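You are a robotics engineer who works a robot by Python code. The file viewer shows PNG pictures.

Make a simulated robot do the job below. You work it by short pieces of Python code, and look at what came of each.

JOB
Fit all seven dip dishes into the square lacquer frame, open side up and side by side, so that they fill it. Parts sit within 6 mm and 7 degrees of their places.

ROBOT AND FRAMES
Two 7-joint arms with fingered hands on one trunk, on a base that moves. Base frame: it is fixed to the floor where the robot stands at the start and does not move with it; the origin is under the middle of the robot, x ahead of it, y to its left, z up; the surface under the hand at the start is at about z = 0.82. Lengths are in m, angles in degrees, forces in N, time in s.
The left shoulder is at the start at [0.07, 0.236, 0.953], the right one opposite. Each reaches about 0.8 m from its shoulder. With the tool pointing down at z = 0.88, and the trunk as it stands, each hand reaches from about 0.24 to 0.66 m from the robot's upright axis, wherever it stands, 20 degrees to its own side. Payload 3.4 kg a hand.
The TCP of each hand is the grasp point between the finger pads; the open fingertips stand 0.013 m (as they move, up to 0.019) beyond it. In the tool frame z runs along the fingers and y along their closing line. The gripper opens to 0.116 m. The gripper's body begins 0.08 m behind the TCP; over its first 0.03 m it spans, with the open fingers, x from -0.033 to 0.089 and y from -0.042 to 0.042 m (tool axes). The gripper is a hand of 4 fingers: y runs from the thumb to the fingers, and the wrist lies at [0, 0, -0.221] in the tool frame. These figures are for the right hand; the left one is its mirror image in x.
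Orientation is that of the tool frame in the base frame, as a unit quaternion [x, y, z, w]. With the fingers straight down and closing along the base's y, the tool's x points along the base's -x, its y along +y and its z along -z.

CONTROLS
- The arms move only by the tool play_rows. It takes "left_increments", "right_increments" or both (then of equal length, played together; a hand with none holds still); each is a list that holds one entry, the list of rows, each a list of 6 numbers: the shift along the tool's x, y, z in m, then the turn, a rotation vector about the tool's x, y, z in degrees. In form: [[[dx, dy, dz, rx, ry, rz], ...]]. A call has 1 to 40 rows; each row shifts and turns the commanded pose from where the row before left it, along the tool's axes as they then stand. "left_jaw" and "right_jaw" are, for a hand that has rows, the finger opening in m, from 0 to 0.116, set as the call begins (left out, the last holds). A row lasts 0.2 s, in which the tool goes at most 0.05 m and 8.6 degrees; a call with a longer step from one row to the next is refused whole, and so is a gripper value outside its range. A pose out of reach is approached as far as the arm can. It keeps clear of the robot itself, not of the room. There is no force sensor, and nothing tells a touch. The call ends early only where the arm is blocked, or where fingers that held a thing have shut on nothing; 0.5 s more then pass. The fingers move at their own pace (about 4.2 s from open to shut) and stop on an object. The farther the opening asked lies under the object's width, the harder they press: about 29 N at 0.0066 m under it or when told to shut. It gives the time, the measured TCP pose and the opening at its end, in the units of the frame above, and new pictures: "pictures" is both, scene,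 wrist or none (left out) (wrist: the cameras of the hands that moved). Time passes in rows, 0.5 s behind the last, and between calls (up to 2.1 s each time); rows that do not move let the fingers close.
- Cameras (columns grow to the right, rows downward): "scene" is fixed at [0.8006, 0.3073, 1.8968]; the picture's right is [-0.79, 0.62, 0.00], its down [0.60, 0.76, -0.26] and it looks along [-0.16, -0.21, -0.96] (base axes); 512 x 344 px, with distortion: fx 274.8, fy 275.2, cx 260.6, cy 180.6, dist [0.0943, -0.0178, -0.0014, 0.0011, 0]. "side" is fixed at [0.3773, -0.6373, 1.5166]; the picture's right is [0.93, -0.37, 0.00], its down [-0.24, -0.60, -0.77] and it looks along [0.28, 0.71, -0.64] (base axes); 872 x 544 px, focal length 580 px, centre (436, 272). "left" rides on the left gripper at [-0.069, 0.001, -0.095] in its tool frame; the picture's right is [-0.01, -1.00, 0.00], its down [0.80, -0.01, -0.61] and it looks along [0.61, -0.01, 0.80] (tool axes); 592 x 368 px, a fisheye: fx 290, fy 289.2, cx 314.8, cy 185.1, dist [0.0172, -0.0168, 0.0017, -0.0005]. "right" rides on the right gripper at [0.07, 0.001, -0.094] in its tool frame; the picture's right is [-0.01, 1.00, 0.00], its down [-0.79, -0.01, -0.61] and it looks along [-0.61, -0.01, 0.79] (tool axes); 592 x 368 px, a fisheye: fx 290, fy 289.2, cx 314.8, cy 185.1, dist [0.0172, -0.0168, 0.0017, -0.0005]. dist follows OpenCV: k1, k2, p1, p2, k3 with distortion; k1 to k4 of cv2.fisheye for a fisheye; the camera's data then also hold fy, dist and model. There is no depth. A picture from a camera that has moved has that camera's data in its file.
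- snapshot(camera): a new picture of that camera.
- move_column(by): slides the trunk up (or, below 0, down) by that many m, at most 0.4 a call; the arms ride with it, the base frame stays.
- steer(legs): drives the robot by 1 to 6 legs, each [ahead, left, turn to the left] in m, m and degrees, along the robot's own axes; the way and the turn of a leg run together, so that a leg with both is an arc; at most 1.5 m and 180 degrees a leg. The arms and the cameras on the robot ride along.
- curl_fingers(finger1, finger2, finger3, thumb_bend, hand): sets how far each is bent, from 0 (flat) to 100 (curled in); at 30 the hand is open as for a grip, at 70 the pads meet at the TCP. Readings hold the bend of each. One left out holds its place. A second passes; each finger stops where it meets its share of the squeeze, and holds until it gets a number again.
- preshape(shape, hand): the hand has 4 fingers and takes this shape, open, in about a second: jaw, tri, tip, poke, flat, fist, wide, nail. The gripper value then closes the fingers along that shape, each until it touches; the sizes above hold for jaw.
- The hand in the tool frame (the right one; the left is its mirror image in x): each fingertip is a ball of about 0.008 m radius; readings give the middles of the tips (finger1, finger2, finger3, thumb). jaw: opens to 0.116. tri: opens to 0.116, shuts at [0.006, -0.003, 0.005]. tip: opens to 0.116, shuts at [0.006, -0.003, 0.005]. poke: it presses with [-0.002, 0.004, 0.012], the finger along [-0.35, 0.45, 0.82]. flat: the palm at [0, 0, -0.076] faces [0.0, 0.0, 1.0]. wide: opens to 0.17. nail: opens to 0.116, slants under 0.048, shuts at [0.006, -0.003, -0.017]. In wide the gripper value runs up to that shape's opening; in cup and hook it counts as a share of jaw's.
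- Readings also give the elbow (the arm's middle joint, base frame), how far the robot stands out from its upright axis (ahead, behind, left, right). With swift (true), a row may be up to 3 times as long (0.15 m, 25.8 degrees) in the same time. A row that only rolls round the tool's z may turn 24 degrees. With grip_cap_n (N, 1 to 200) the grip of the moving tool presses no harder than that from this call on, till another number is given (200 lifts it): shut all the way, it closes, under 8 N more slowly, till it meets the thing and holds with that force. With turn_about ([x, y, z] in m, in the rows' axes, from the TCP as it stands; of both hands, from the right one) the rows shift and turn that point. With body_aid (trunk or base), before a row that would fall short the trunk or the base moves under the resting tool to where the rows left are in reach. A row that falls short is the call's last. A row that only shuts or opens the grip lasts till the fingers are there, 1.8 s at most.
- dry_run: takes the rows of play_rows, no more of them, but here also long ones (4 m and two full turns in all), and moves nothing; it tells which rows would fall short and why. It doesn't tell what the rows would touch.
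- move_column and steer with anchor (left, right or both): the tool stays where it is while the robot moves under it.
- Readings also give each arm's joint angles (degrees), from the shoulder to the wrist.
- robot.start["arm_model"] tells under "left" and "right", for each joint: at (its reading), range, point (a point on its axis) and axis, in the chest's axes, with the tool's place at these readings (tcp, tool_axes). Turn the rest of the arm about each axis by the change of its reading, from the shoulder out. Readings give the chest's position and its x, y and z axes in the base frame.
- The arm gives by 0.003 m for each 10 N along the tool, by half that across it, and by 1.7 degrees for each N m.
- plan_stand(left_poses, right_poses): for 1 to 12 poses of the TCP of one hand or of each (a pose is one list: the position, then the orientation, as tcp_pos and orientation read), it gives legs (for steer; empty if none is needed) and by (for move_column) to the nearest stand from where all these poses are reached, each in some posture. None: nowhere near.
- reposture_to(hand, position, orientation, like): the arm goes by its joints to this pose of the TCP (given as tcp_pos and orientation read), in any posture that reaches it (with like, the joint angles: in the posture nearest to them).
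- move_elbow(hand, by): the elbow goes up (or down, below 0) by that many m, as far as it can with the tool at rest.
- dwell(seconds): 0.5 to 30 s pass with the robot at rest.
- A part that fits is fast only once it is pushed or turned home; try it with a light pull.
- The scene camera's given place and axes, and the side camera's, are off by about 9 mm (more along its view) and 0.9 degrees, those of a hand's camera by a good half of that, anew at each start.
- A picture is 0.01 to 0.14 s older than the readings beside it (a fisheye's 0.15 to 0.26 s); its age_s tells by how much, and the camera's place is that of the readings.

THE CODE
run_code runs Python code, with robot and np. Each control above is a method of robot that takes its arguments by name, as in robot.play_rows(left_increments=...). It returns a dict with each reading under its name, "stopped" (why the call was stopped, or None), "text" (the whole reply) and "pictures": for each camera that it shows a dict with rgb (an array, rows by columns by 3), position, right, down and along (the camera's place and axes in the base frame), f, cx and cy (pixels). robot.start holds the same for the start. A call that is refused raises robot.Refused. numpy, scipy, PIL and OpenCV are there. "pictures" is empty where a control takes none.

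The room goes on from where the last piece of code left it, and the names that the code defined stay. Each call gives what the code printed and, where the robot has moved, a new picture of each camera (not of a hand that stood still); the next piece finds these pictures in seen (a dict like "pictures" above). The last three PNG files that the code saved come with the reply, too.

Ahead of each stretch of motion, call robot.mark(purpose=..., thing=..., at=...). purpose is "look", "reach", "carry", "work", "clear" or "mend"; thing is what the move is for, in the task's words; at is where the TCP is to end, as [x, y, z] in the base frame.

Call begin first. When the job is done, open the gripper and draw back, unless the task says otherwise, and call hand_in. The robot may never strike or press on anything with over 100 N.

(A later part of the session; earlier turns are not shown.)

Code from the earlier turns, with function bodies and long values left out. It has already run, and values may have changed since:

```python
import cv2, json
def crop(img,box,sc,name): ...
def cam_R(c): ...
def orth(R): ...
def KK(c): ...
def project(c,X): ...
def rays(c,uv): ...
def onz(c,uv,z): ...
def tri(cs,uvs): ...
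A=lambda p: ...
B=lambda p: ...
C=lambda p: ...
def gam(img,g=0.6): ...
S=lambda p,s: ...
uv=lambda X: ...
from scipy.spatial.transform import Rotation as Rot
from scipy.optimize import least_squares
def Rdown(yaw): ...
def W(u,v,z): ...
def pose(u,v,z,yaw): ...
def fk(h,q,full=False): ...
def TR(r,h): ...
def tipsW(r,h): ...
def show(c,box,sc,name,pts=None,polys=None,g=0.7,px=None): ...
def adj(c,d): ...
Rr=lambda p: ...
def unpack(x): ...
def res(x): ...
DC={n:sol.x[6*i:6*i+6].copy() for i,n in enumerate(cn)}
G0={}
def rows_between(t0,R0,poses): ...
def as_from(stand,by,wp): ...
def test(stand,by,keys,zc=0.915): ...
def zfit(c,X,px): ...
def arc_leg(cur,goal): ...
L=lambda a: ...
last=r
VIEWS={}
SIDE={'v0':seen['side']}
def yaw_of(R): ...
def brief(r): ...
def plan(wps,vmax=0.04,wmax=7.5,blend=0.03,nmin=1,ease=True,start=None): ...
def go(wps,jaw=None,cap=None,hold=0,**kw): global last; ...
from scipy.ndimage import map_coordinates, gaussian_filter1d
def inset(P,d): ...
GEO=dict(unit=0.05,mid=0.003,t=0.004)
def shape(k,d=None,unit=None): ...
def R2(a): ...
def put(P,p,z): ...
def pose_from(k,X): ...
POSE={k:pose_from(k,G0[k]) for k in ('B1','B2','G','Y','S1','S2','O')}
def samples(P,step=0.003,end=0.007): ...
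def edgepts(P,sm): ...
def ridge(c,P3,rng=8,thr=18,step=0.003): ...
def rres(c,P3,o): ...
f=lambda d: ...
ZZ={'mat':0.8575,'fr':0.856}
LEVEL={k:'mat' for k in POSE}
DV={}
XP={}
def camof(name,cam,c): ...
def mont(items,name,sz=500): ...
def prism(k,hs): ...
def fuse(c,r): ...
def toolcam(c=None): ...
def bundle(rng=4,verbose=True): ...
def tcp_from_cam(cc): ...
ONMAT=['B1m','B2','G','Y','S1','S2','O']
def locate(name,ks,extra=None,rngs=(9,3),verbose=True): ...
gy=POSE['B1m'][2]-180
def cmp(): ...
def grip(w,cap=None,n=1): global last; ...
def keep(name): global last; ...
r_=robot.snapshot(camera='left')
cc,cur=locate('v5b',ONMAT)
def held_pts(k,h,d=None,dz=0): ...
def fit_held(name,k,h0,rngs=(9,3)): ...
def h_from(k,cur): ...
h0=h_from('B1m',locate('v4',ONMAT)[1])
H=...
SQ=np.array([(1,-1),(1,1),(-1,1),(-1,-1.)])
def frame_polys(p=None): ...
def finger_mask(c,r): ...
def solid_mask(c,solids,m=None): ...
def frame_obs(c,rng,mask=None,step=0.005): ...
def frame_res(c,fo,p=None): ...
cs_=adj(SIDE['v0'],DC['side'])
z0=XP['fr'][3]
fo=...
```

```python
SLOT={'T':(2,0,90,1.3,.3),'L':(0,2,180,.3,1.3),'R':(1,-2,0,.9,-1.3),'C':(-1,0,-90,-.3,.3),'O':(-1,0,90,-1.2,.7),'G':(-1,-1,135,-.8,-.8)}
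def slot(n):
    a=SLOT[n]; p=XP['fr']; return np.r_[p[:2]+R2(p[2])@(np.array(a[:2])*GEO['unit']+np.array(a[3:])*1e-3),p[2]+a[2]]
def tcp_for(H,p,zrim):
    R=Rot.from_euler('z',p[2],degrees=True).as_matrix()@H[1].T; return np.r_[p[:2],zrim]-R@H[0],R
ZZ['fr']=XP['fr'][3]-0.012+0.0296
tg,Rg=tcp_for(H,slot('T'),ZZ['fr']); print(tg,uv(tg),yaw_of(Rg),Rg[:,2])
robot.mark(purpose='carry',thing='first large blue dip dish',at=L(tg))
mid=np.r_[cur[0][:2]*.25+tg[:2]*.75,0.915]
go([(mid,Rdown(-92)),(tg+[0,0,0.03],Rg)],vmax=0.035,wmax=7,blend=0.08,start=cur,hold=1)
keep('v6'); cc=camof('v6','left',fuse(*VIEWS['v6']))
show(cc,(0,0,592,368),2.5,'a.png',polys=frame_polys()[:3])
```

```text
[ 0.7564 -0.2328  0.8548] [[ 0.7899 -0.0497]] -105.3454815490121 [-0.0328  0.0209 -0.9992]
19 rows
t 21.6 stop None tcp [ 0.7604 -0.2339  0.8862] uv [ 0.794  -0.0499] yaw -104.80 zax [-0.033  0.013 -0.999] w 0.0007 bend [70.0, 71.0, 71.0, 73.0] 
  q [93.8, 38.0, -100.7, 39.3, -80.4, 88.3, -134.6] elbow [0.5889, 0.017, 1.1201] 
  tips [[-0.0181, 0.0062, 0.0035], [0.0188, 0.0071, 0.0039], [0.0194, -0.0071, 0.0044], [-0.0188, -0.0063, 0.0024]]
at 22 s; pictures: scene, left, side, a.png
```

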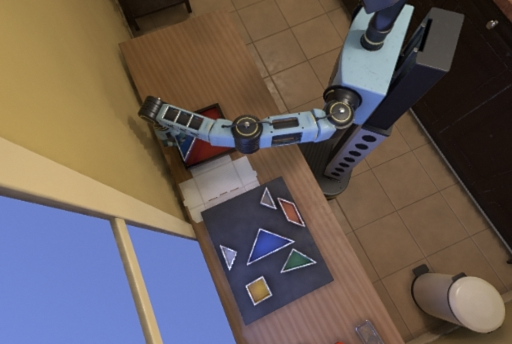

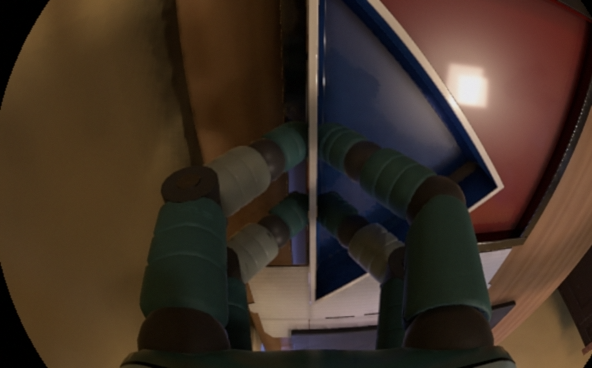

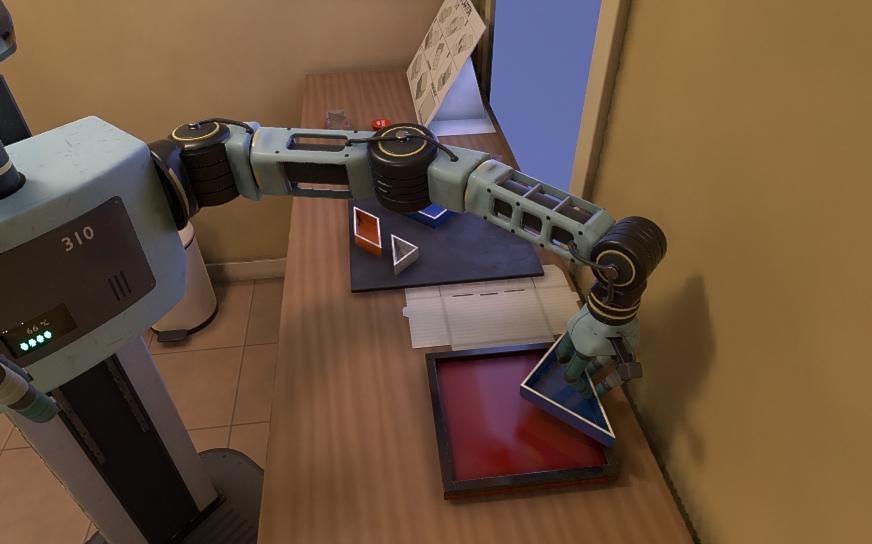

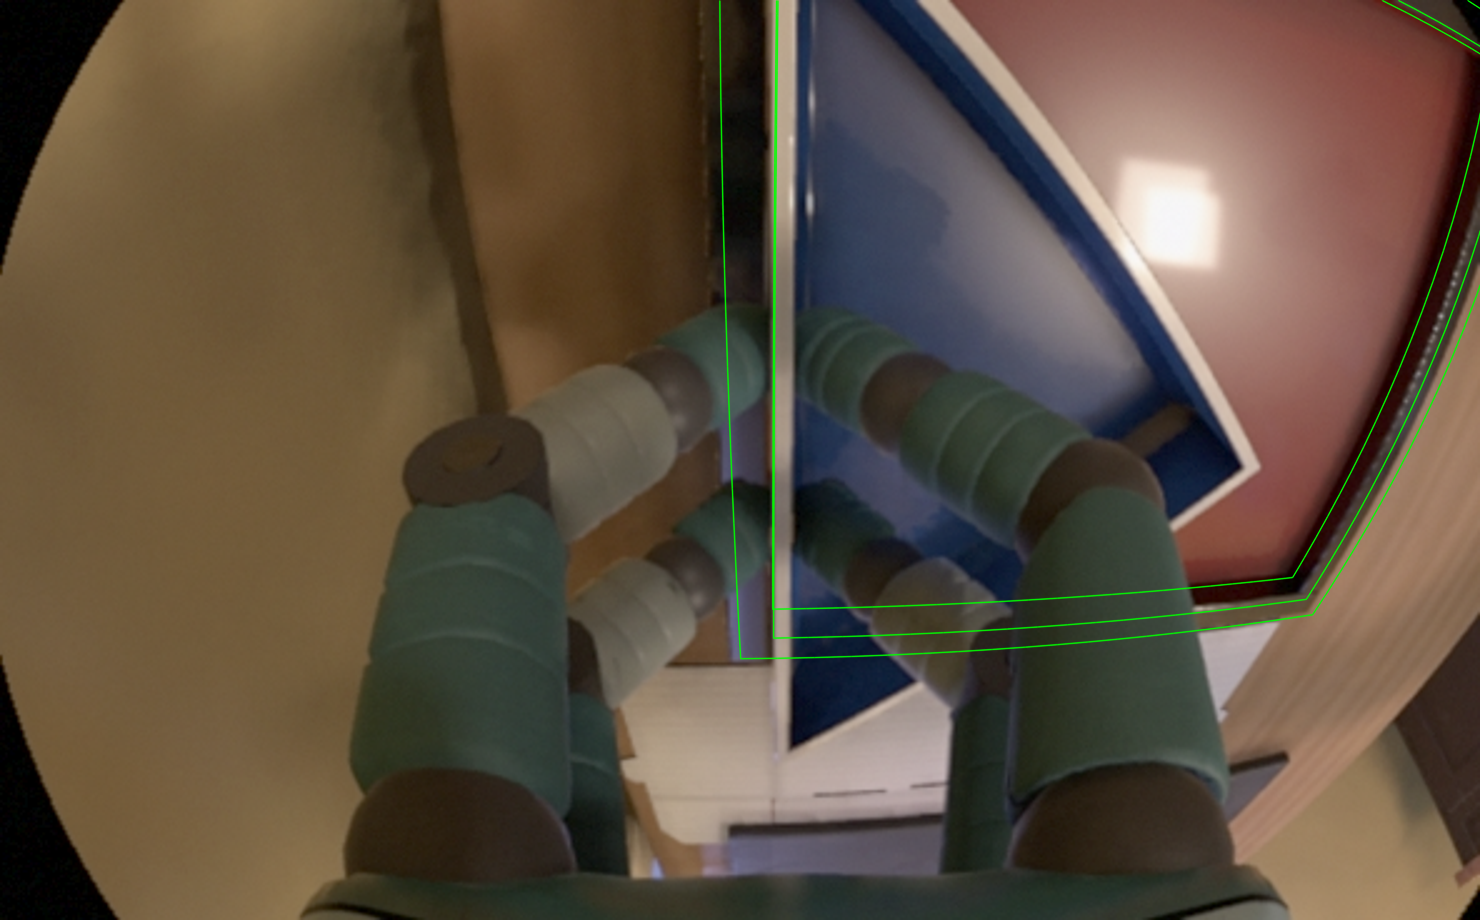

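```python
INFR=[]
def solids_static(ks): return [(put(shape(k,.001),POSE[k],ZZ[LEVEL[k]]),put(shape(k,.001),POSE[k],ZZ[LEVEL[k]]-.028)) for k in ks]
def joint(name,k=None,H0=None,rngs=(7,3,2),pic=True,statics=None):
    c,rr=VIEWS[name]; c0=fuse(c,rr)
    if name not in SIDE: SIDE[name]=robot.snapshot(camera='side')['pictures']['side']
    cs_=adj(SIDE[name],DC['side']); ks=INFR if statics is None else statics
    if k: H0=fit_held(name,k,H0)
    fm=finger_mask(c,rr); x=np.zeros(12); Ps=[put(shape(a),POSE[a],ZZ[LEVEL[a]]) for a in ks]
    def st(x):
        cc=adj(adj(c0,x[:6]),DC['left']); t,R=tcp_from_cam(cc)
        if not k: return cc,(t,R),None,None
        h=(H0[0]+x[6:9],H0[1]@Rot.from_rotvec(x[9:]).as_matrix()); return cc,(t,R),h,(t+R@h[0],R@h[1])
    for rng in rngs:
        cc,cur,h,hw=st(x); hs=[(held_pts(k,hw,.001),held_pts(k,hw,.001,.026))] if k else []
        m1=solid_mask(cc,hs,fm); fo=frame_obs(cc,rng,solid_mask(cc,solids_static(ks),m1),0.003)
        os_=[ridge(cc,P,rng) for P in Ps]; os_=[o[m1[o[:,3].astype(int).clip(0,367),o[:,2].astype(int).clip(0,591)]==0] for o in os_]
        if k: oh=ridge(cc,held_pts(k,hw),2,step=.002); oh=oh[fm[oh[:,3].astype(int).clip(0,367),oh[:,2].astype(int).clip(0,591)]*(np.abs(oh[:,2]-312)>8)==0]; osd=ridge(cs_,held_pts(k,hw),min(rng,3)*.6,step=.004)
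        def f(x):
            cc,cur,h,hw=st(x); r=[frame_res(cc,fo)/0.9,x[:3]/.002,x[3:6]/np.radians(.25),x[6:9]/.003,x[9:]/np.radians(3)]+[rres(cc,P,o)/.4 for P,o in zip(Ps,os_) if len(o)]
            if k: r+=[rres(cc,held_pts(k,hw),oh)/.4]+([rres(cs_,held_pts(k,hw),osd)/.4] if len(osd) else [])
            return np.concatenate(r)
        x=least_squares(f,x,loss='soft_l1',f_scale=1,x_scale='jac').x
    cc,cur,h,hw=st(x); DV[name]=x[:6]; md=lambda a:round(float(np.median(np.abs(a))),2) if len(a) else None
    print(name,'tcp',cur[0],'yaw %.2f'%yaw_of(cur[1]),'minus reading',((cur[0]-rr['left_tcp_pos'])*1e3).round(1),np.degrees(x[3:6]).round(2),'frame n',[len(o) for o in fo],md(frame_res(cc,fo)),{a:(len(o),md(rres(cc,P,o))) for a,P,o in zip(ks,Ps,os_) if len(o)})
    if k: print('  held',hw[0],'ang %.2f'%np.degrees(np.arctan2(hw[1][1,0],hw[1][0,0])),'up',hw[1][:,2],'in hand',(h[0]*1e3).round(1),h[1][:,2],'mad',md(rres(cc,held_pts(k,hw),oh)),'side',len(osd),md(rres(cs_,held_pts(k,hw),osd)) if len(osd) else None)
    if pic:
        pl=frame_polys()[:2]+Ps+([held_pts(k,hw)] if k else [])
        show(cc,(0,0,592,368),2.5,'a.png',polys=pl,px=np.concatenate(fo+os_+([oh] if k else []))[:,2:4],g=.6)
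        show(cs_,(410,310,640,510),5.5,'b.png',polys=pl,g=.6)
    return cc,cur,h,hw
def off(hw,p):
    f=XP['fr']; d=R2(-f[2])@(hw[0][:2]-p[:2]); print('  off slot (frame axes) mm',(d*1e3).round(1),'dz %.1f'%((hw[0][2]-ZZ['fr'])*1e3),'dang %.2f'%((np.degrees(np.arctan2(hw[1][1,0],hw[1][0,0]))-p[2]+180)%360-180))
keep('v6'); cc,cur,H,hw=joint('v6','B1m',H); off(hw,slot('T'))
```

```text
v6 B1m in hand mm [ 1.4  3.1 -3.5] x axis [ 1.     -0.0035 -0.0019] up [-0.0021 -0.0412 -0.9991] n [37 11 49] mad 0.10 sd [0.11 0.03 0.5  0.32 0.36 0.04]
v6 tcp [ 0.7599 -0.2303  0.8836] yaw -105.45 minus reading [-0.5  3.6 -2.6] [ 0.79  0.71 -0.12] frame n [17, 48, 9, 0] 0.38 {}
  held [ 0.7634 -0.2297  0.8882] ang 74.83 up [-0.0294  0.0037  0.9996] in hand [ 1.6  3.  -4.7] [ 0.0112 -0.0553 -0.9984] mad 0.12 side 70 0.11
  off slot (frame axes) mm [2.3 3.4] dz 28.9 dang 0.01
at 22 s; pictures: a.png, b.png
```

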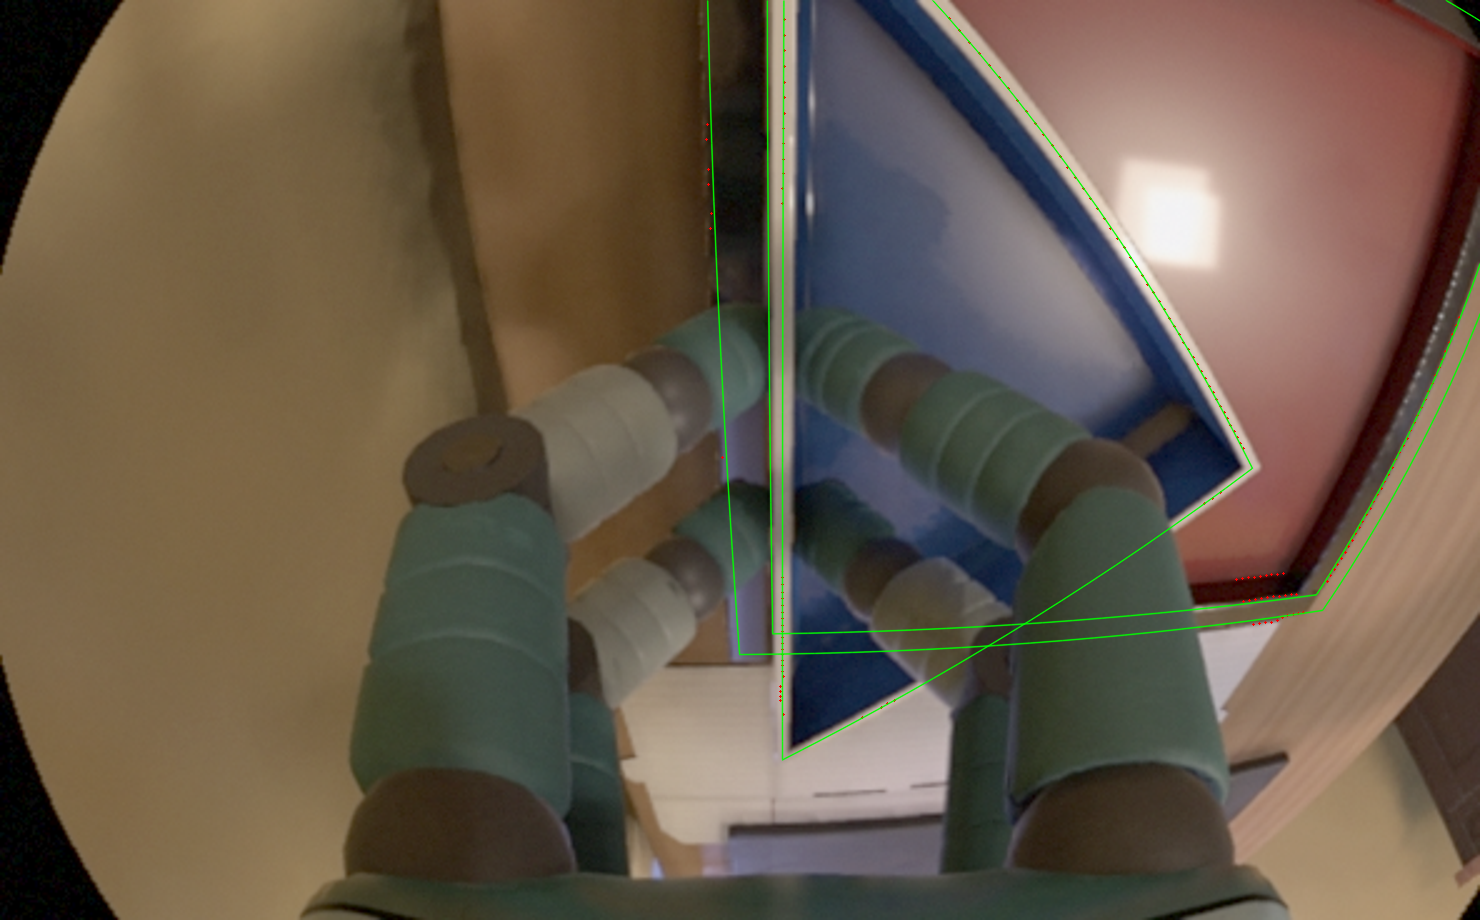

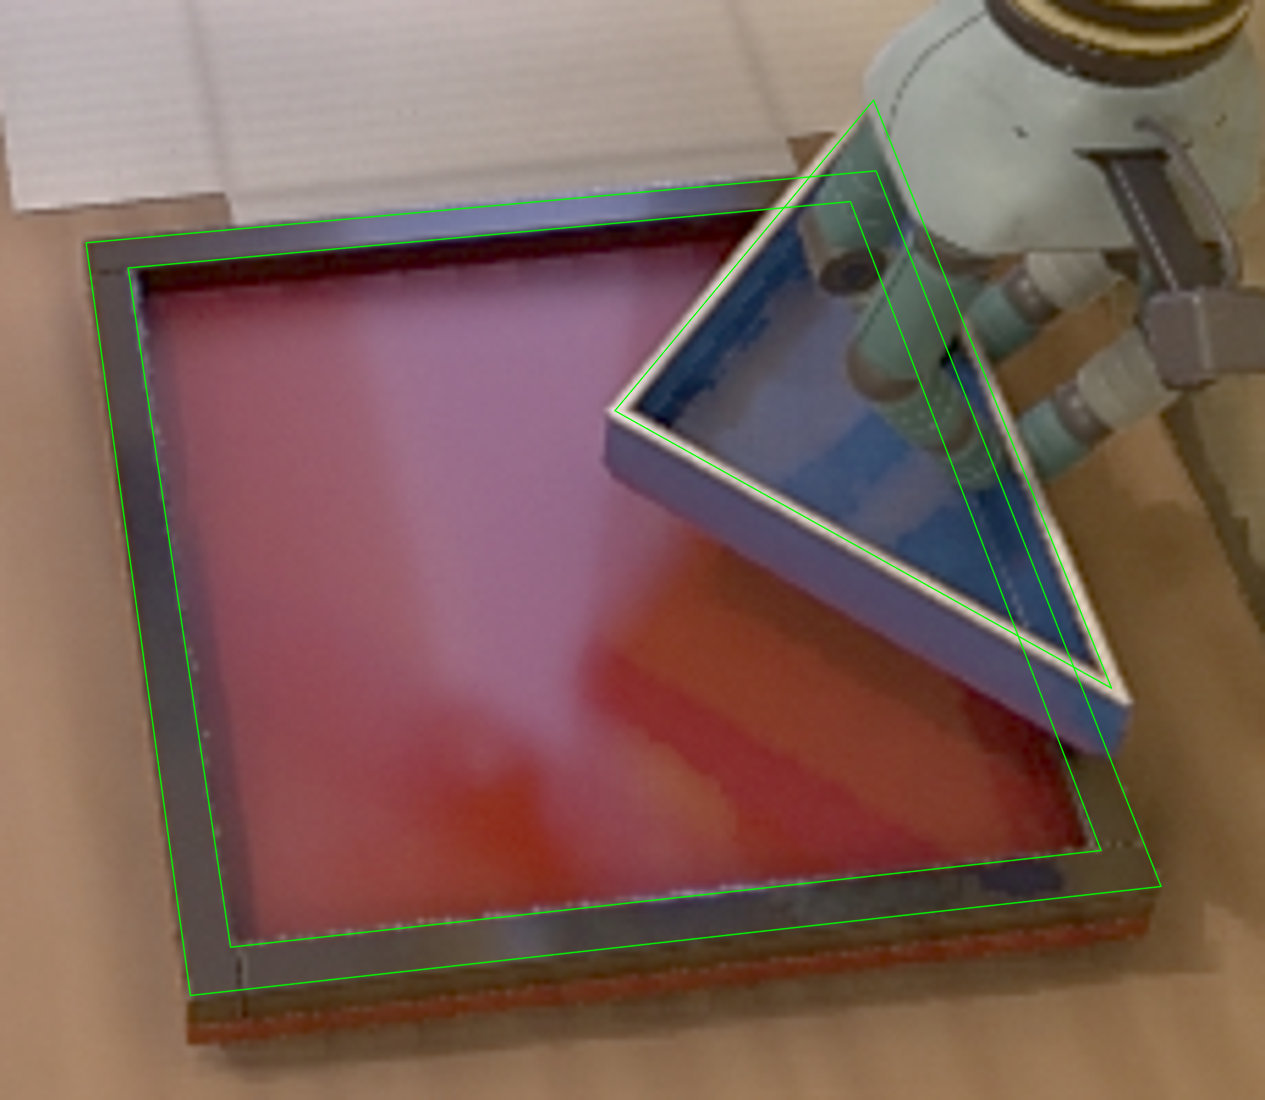

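```python
def frame_obs(c,rng,mask=None,step=0.005):
    img=gam(c['rgb'],.7).astype(float); Hh,Wd=img.shape[:2]; out=[]; Fr=img[:,:,0]-0.6*img[:,:,2]; Gr=img[:,:,1]
    for li,P in enumerate(frame_polys()):
        sm=samples(P,step,0.005); X,e=edgepts(P,sm); nout=np.cross(e,[0,0,1.]); side=((c['position']-X)*nout).sum(1)
        vis=[side<-0.002,(side>0)|(side<-0.04),side<-0.02,side>0.02][li]
        p=project(c,X); d=project(c,X+e*1e-4)-p; d/=np.linalg.norm(d,axis=1)[:,None]; n=np.c_[-d[:,1],d[:,0]]; o=[]
        n*=np.sign(((project(c,X+nout*1e-3)-p)*n).sum(1))[:,None]
        for j in np.where(vis&((X-c['position'])@c['along']>.01))[0]:
            if not(6<p[j,0]<Wd-7 and 6<p[j,1]<Hh-7): continue
            if c.get('model')=='fisheye' and np.hypot(p[j,0]-c['cx'],p[j,1]-c['cy'])>310: continue
            if mask is not None and mask[int(p[j,1]),int(p[j,0])]: continue
            ts=np.arange(-rng-2,rng+2,.1)
            im,sg=[(Fr,1),(Fr,-1) if side[j]>0 else (Gr,1),(Fr,-1),(Gr,1)][li]
            pr=np.mean([map_coordinates(im,[p[j,1]+ts*n[j,1]+k*d[j,1],p[j,0]+ts*n[j,0]+k*d[j,0]],order=1,mode='nearest') for k in (-1.5,-.5,.5,1.5)],0)
            g=sg*gaussian_filter1d(pr,6,order=1)*10
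            a=20+np.argmax(g[20:-20])
            if g[a]>4 and 20<a<len(g)-21: o.append(np.r_[sm[j],p[j]+n[j]*ts[a],n[j],0,0])
        out.append(np.array(o).reshape(-1,8))
    return out
cs_=adj(SIDE['v0'],DC['side'])
for rng in (2,1.5):
    fo=frame_obs(cs_,rng); so=least_squares(lambda p:np.r_[frame_res(cs_,fo,p)/.4,(p[3]-z0)/1e-5],XP['fr'],loss='soft_l1',x_scale='jac'); XP['fr']=so.x
print(XP['fr'],[len(o) for o in fo])
cc,cur,H,hw=joint('v6','B1m',H); off(hw,slot('T'))
```

```text
[  0.6635  -0.2065 -15.1368   0.8417   0.1022   0.1133] [88, 133, 75, 83]
v6 B1m in hand mm [ 1.4  3.1 -3.5] x axis [ 1.     -0.0034 -0.0023] up [-0.0024 -0.0412 -0.9991] n [37 11 49] mad 0.09 sd [0.11 0.03 0.5  0.31 0.36 0.04]
v6 tcp [ 0.7584 -0.233   0.8889] yaw -104.80 minus reading [-2.   0.9  2.7] [-0.09 -0.03  0.11] frame n [64, 57, 65, 0] 0.4 {}
  held [ 0.7617 -0.2326  0.8914] ang 75.36 up [-0.0062 -0.0135  0.9999] in hand [ 1.2  3.1 -2.6] [-0.0142 -0.0363 -0.9992] mad 0.08 side 70 0.08
  off slot (frame axes) mm [1.  0.1] dz 32.1 dang 0.50
at 22 s; pictures: a.png, b.png
```

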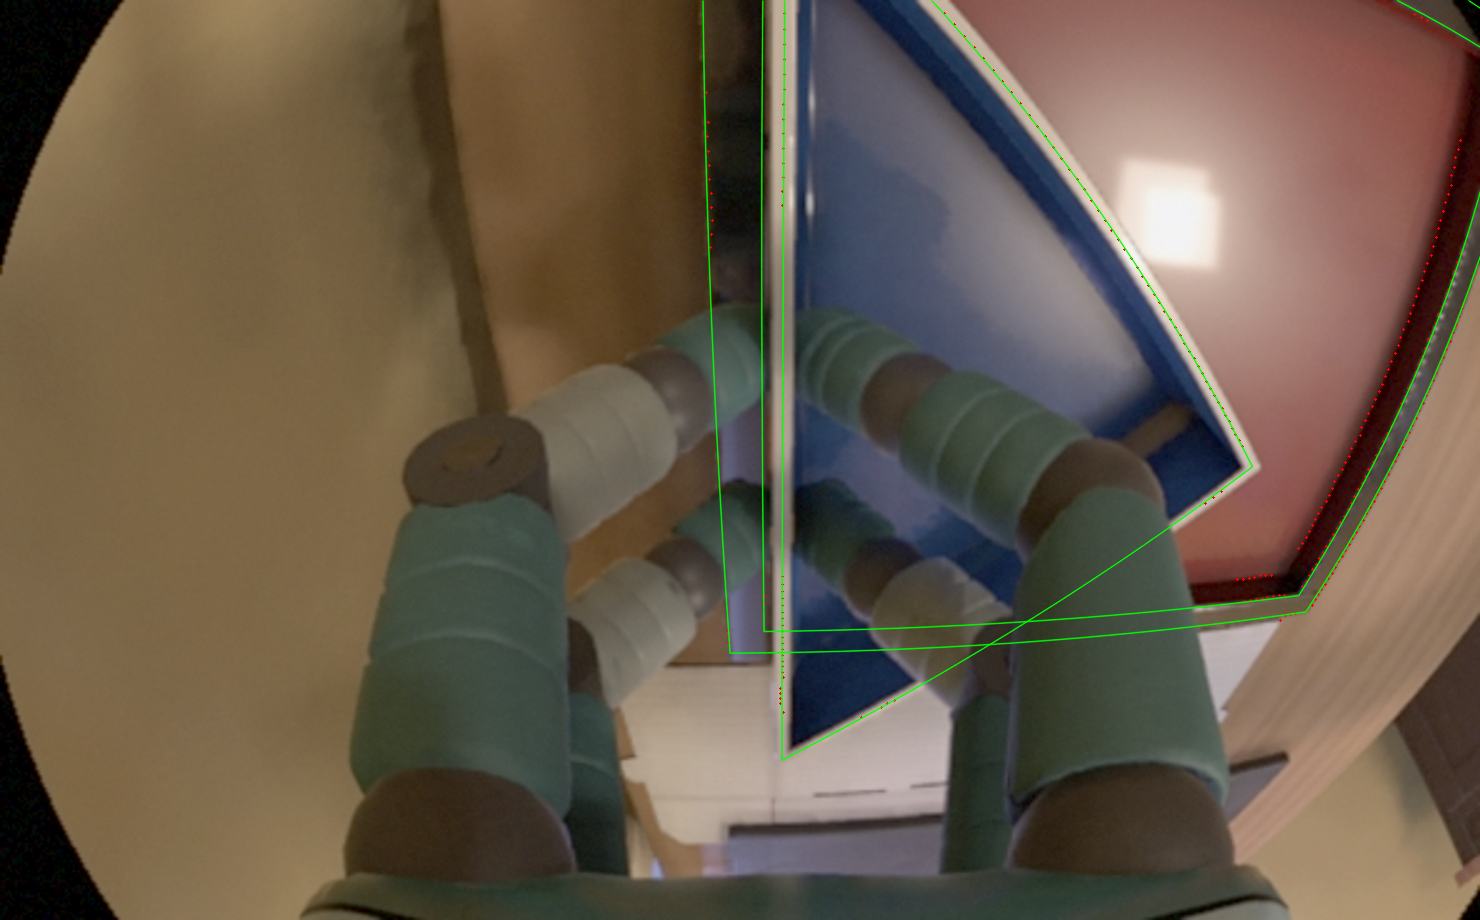

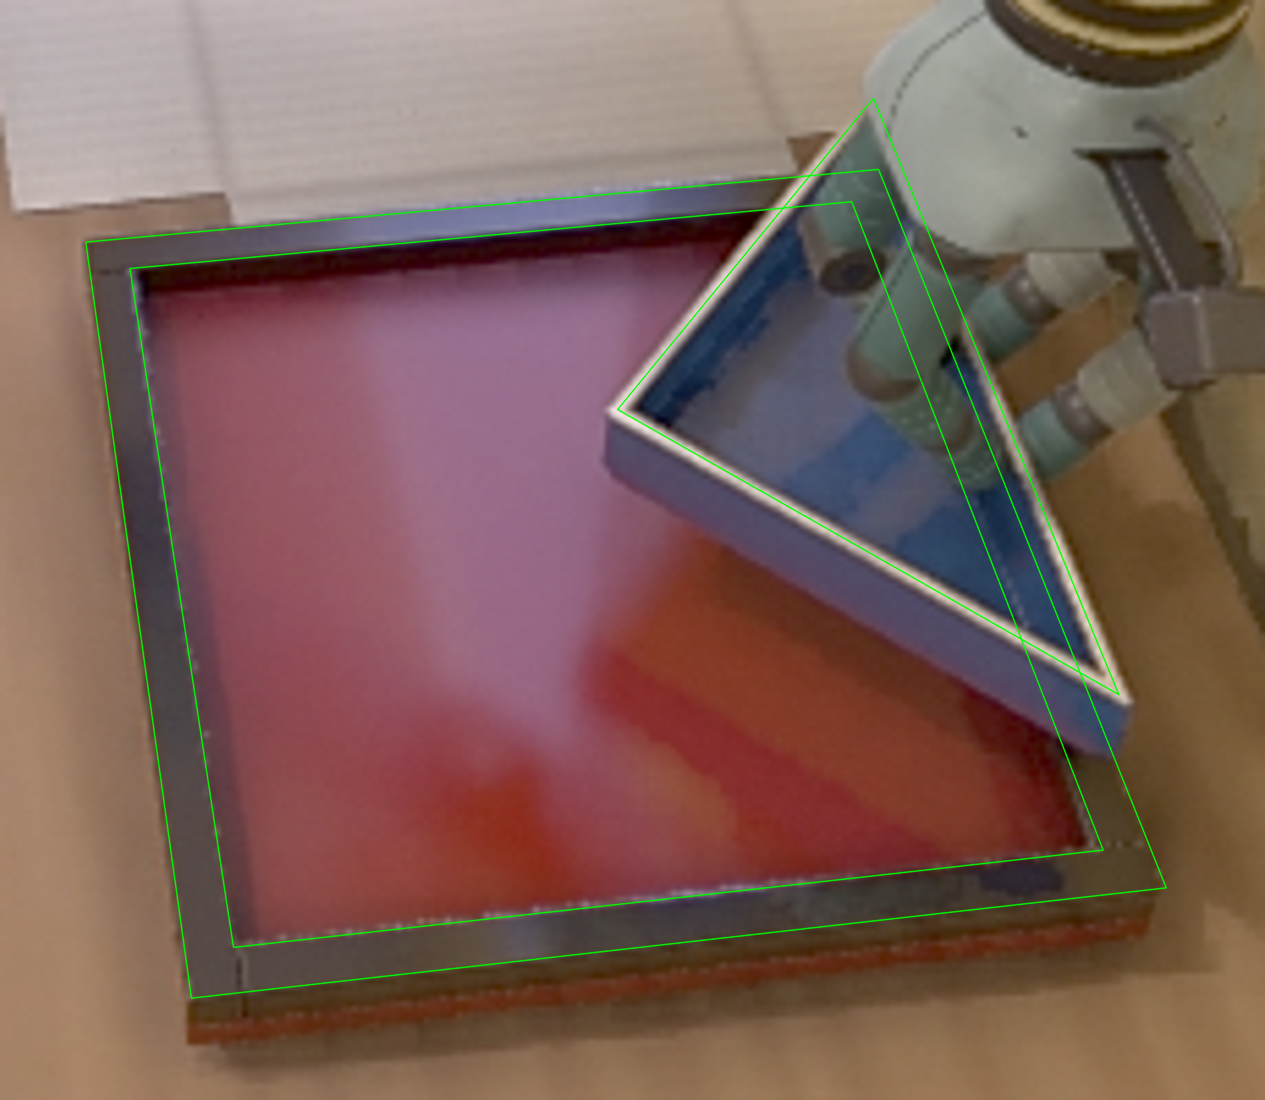

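```python
bx=[(275,235,335,295),(480,205,540,265),(532,0,592,60)]
mont([(cc,b,dict(g=.5)) for b in bx]+[(cc,b,dict(g=.5,polys=frame_polys()[:3])) for b in bx],'a.png')
```

```text
at 22 s; pictures: a.png
```

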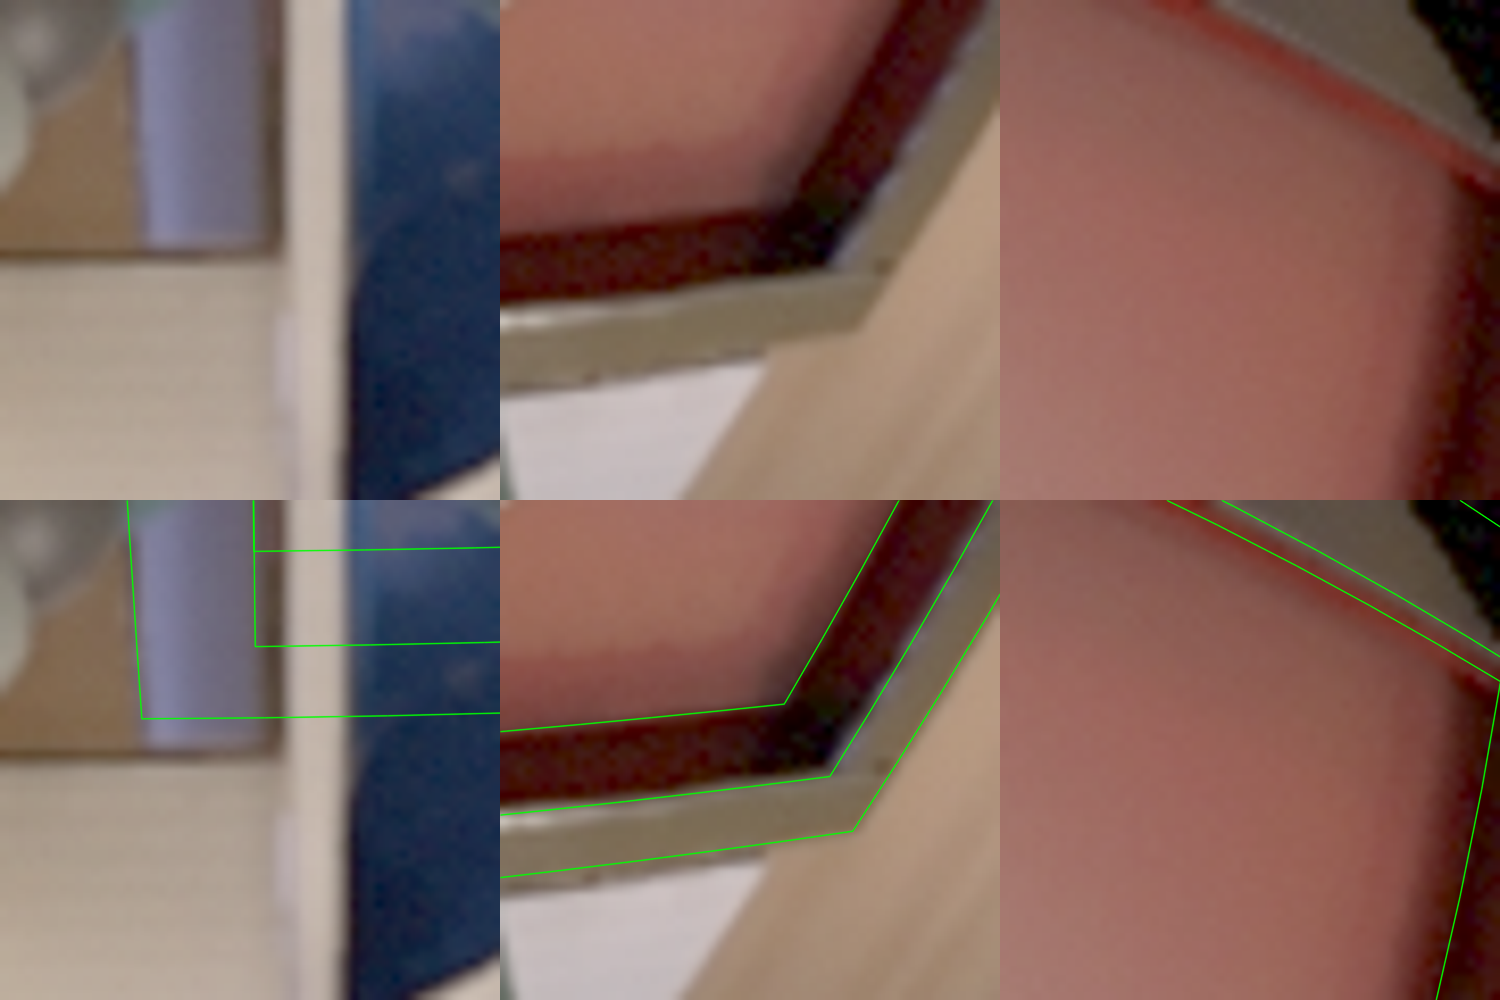

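```python
def frame_res(c,fo,p=None): return np.concatenate([np.zeros(0)]+[rres(c,P,o)*w for P,o,w in zip(frame_polys(p),fo,(1,.6,.15,.4)) if len(o)])
MAN={'v6':[(0,1,S((146,250),500/60)+[275,235]),(0,2,S((356,330),500/60)+[480,205])]}
def joint(name,k=None,H0=None,rngs=(7,3,2),pic=True,statics=None,wside=1):
    c,rr=VIEWS[name]; c0=fuse(c,rr)
    if name not in SIDE: SIDE[name]=robot.snapshot(camera='side')['pictures']['side']
    cs_=adj(SIDE[name],DC['side']); ks=INFR if statics is None else statics
    if k: H0=fit_held(name,k,H0)
    fm=finger_mask(c,rr); x=np.zeros(12); Ps=[put(shape(a),POSE[a],ZZ[LEVEL[a]]) for a in ks]; FP=frame_polys()
    def st(x):
        cc=adj(adj(c0,x[:6]),DC['left']); t,R=tcp_from_cam(cc)
        if not k: return cc,(t,R),None,None
        h=(H0[0]+x[6:9],H0[1]@Rot.from_rotvec(x[9:]).as_matrix()); return cc,(t,R),h,(t+R@h[0],R@h[1])
    man=lambda cc:np.concatenate([np.zeros(0)]+[project(cc,FP[a][b])[0]-p for a,b,p in MAN.get(name,[])])
    for rng in rngs:
        cc,cur,h,hw=st(x); hs=[(held_pts(k,hw,.001),held_pts(k,hw,.001,.026))] if k else []
        m1=solid_mask(cc,hs,fm); fo=frame_obs(cc,rng,solid_mask(cc,solids_static(ks),m1),0.003)
        os_=[ridge(cc,P,rng) for P in Ps]; os_=[o[m1[o[:,3].astype(int).clip(0,367),o[:,2].astype(int).clip(0,591)]==0] for o in os_]
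        if k: oh=ridge(cc,held_pts(k,hw),2,step=.002); oh=oh[fm[oh[:,3].astype(int).clip(0,367),oh[:,2].astype(int).clip(0,591)]*(np.abs(oh[:,2]-312)>8)==0]; osd=ridge(cs_,held_pts(k,hw),min(rng,3)*.6,step=.004)
        def f(x):
            cc,cur,h,hw=st(x); r=[frame_res(cc,fo)/0.7,np.tile(man(cc),10)/.7,x[:3]/.002,x[3:6]/np.radians(.25),x[6:9]/.003,x[9:]/np.radians(3)]+[rres(cc,P,o)/.4 for P,o in zip(Ps,os_) if len(o)]
            if k: r+=[rres(cc,held_pts(k,hw),oh)/.4]+([wside*rres(cs_,held_pts(k,hw),osd)/.4] if len(osd) else [])
            return np.concatenate(r)
        x=least_squares(f,x,loss='soft_l1',f_scale=1,x_scale='jac').x
    cc,cur,h,hw=st(x); DV[name]=x[:6]; md=lambda a:round(float(np.median(np.abs(a))),2) if len(a) else None
    print(name,'tcp',cur[0],'yaw %.2f'%yaw_of(cur[1]),'minus reading',((cur[0]-rr['left_tcp_pos'])*1e3).round(1),np.degrees(x[3:6]).round(2),'frame n',[len(o) for o in fo],md(frame_res(cc,fo)),man(cc).round(1),{a:(len(o),md(rres(cc,P,o))) for a,P,o in zip(ks,Ps,os_) if len(o)})
    if k: print('  held',hw[0],'ang %.2f'%np.degrees(np.arctan2(hw[1][1,0],hw[1][0,0])),'up',hw[1][:,2],'in hand',(h[0]*1e3).round(1),h[1][:,2],'mad',md(rres(cc,held_pts(k,hw),oh)),'side',len(osd),md(rres(cs_,held_pts(k,hw),osd)) if len(osd) else None)
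    if pic:
        pl=frame_polys()[:2]+Ps+([held_pts(k,hw)] if k else [])
        show(cc,(0,0,592,368),2.5,'a.png',polys=pl,px=np.concatenate(fo+os_+([oh] if k else []))[:,2:4],g=.6)
        show(cs_,(410,310,640,510),5.5,'b.png',polys=pl,g=.6)
    return cc,cur,h,hw
cc,cur,H,hw=joint('v6','B1m',H,wside=0); off(hw,slot('T'))
cc,cur,H,hw=joint('v6','B1m',H); off(hw,slot('T'))
```

```text
v6 B1m in hand mm [ 1.3  3.1 -3.4] x axis [ 1.     -0.0033 -0.0034] up [-0.0035 -0.04   -0.9992] n [37 11 49] mad 0.09 sd [0.11 0.03 0.5  0.31 0.36 0.04]
v6 tcp [ 0.7601 -0.2326  0.8854] yaw -104.67 minus reading [-0.3  1.3 -0.8] [-0.35 -0.94 -0.44] frame n [71, 55, 67, 0] 0.29 [-0.1 -0.  -0.   0.1] {}
  held [ 0.7636 -0.2321  0.8887] ang 75.51 up [ 0.0111 -0.0017  0.9999] in hand [ 1.4  3.1 -3.4] [-0.003  -0.0409 -0.9992] mad 0.09 side 71 0.79
  off slot (frame axes) mm [2.7 1.1] dz 29.4 dang 0.65
v6 B1m in hand mm [ 1.3  3.1 -3.4] x axis [ 1.     -0.0033 -0.0032] up [-0.0033 -0.0404 -0.9992] n [37 11 49] mad 0.08 sd [0.11 0.03 0.49 0.31 0.36 0.04]
v6 tcp [ 0.7597 -0.2316  0.8856] yaw -104.64 minus reading [-0.7  2.3 -0.6] [-0.42 -0.83 -0.32] frame n [65, 58, 67, 0] 0.16 [-0.8 -0.8  0.2  0. ] {}
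  held [ 0.7631 -0.2312  0.8882] ang 75.51 up [ 0.0098 -0.0126  0.9999] in hand [ 1.2  3.  -2.7] [-0.0151 -0.0364 -0.9992] mad 0.11 side 71 0.27
  off slot (frame axes) mm [2.  1.8] dz 28.9 dang 0.65
at 22 s; pictures: a.png, b.png
```

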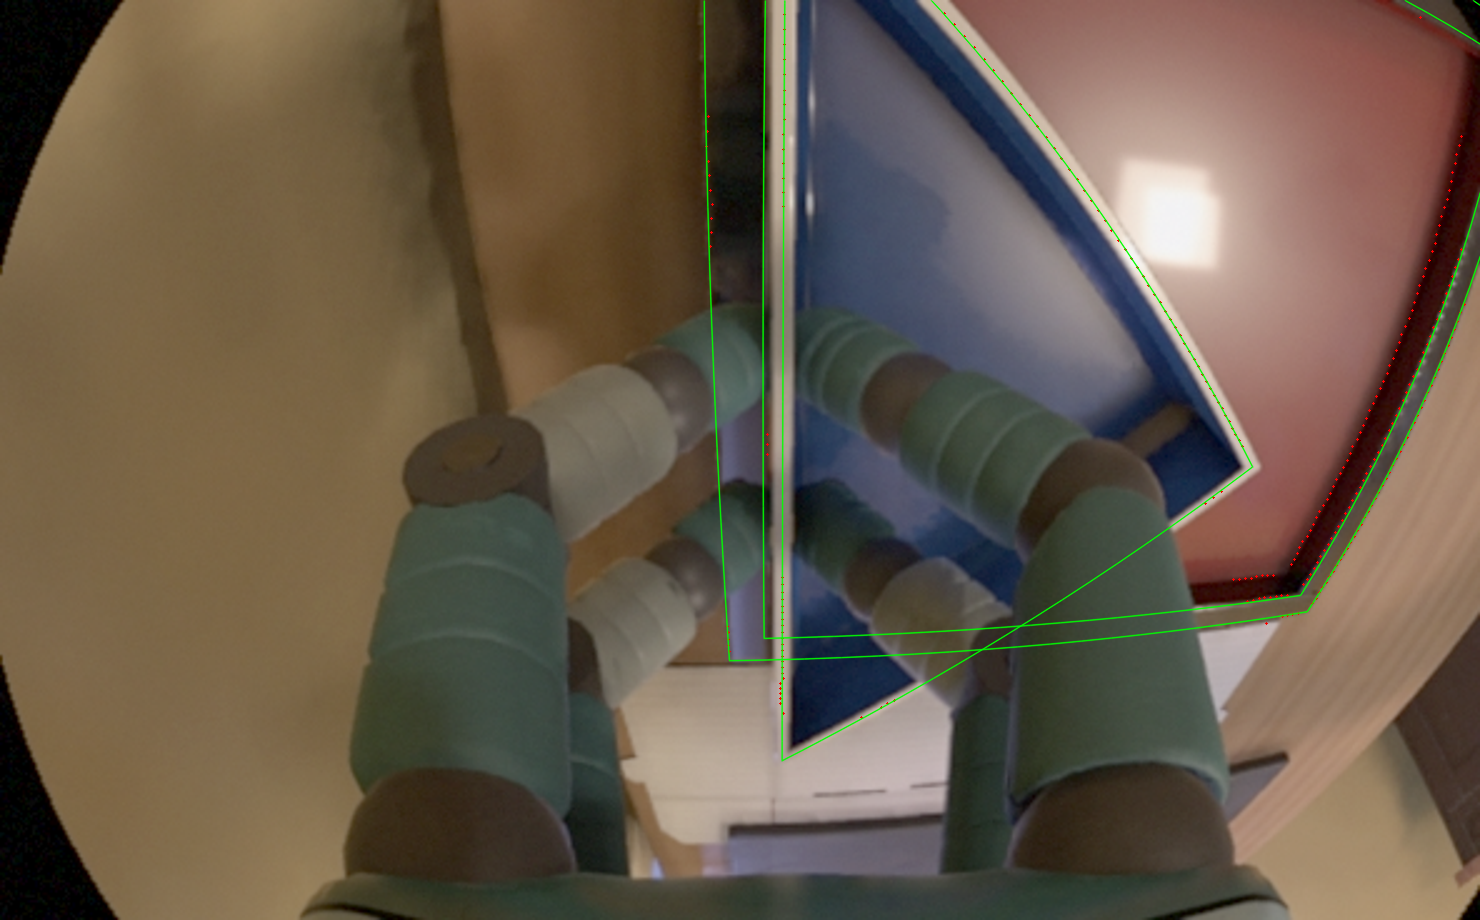

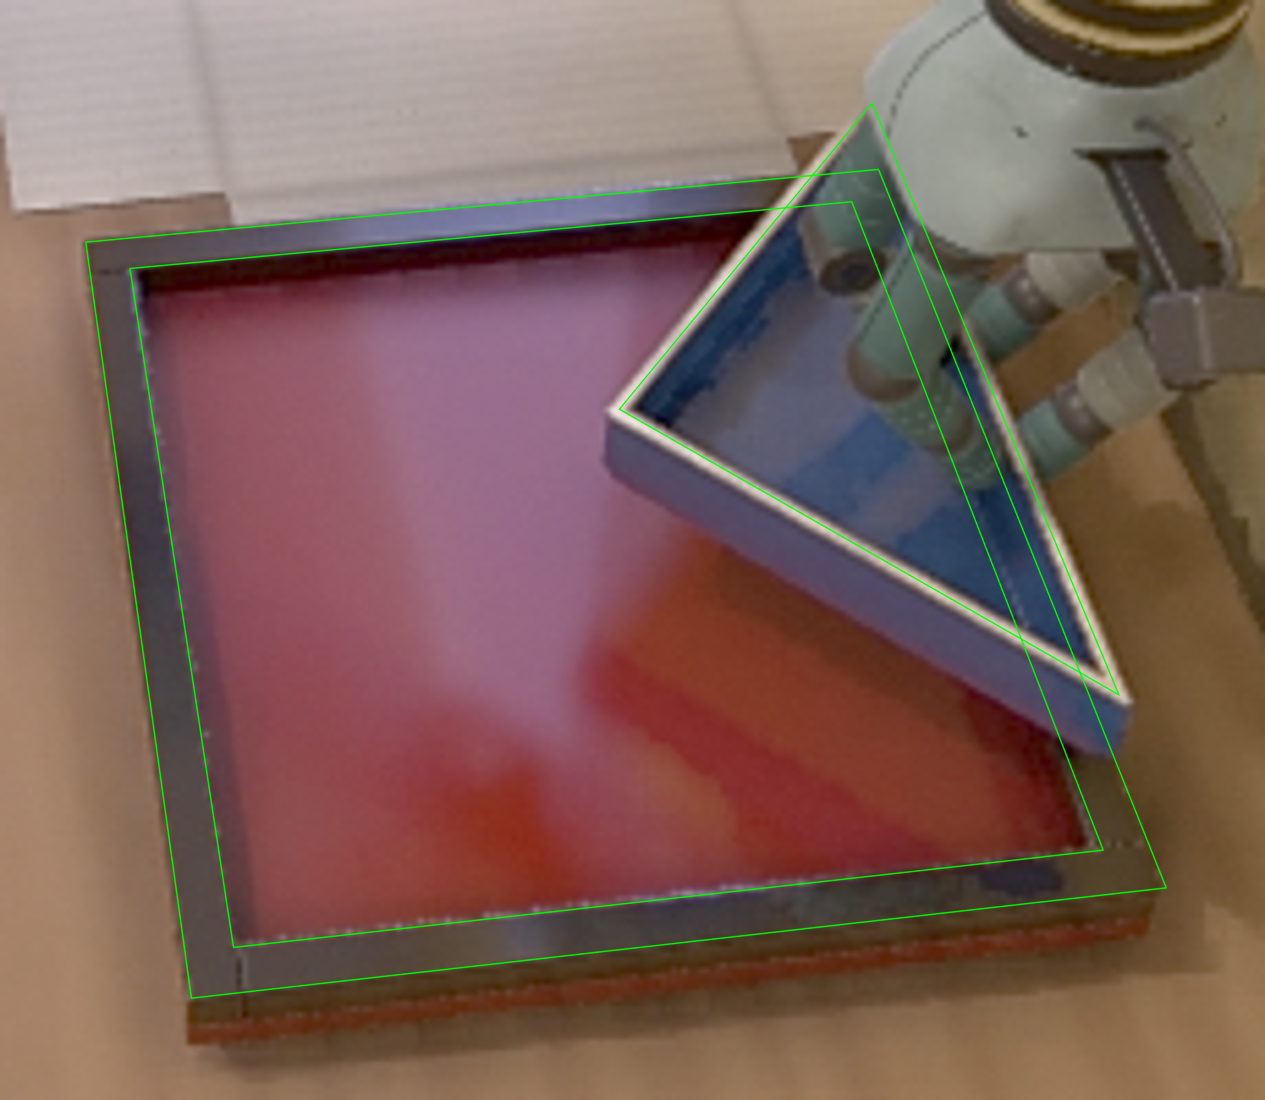

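```python
def correct(cur,hw,p,dz=0.0,level=False):
    da=(p[2]-np.degrees(np.arctan2(hw[1][1,0],hw[1][0,0]))+180)%360-180
    Rz=Rot.from_euler('z',p[2],degrees=True).as_matrix()@hw[1].T if level else Rot.from_euler('z',da,degrees=True).as_matrix()
    return np.r_[p[:2],ZZ['fr']+dz]+Rz@(cur[0]-hw[0]),Rz@cur[1]
tg,Rg=correct(cur,hw,slot('T'),0.0005); print(tg-cur[0])
go([(tg+[-0.0005,0,0.018],Rg),(tg,Rg)],vmax=0.008,blend=0.005,start=cur,hold=1)
keep('v7'); cc,cur,H,hw=joint('v7','B1m',H); off(hw,slot('T'))
```

```text
[-0.0024 -0.0012 -0.0284]
7 rows
t 23.2 stop None tcp [ 0.7563 -0.2333  0.8591] uv [ 0.7899 -0.0503] yaw -105.69 zax [-0.032  0.013 -0.999] w 0.0007 bend [70.0, 71.0, 71.0, 73.0] 
  q [90.8, 38.2, -100.7, 40.3, -80.5, 85.2, -134.8] elbow [0.59, 0.0145, 1.109] 
  tips [[-0.0181, 0.0062, 0.0035], [0.0188, 0.0071, 0.0039], [0.0194, -0.0071, 0.0044], [-0.0188, -0.0063, 0.0024]]
v7 B1m in hand mm [ 1.3  3.1 -3.5] x axis [ 1.     -0.0034 -0.0035] up [-0.0037 -0.0428 -0.9991] n [52 25 49] mad 0.09 sd [0.1  0.03 0.47 0.29 0.33 0.04]
v7 tcp [ 0.7558 -0.2316  0.8574] yaw -105.26 minus reading [-0.5  1.7 -1.7] [-0.23 -0.89 -0.08] frame n [74, 42, 44, 0] 0.29 [] {}
  held [ 0.7592 -0.2314  0.8599] ang 74.88 up [ 0.0062 -0.0179  0.9998] in hand [ 1.2  3.1 -2.6] [-0.0149 -0.0359 -0.9992] mad 0.11 side 73 0.14
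  off slot (frame axes) mm [-1.7  0.7] dz 0.6 dang 0.02
at 23 s; pictures: scene, left, side, a.png, b.png
```

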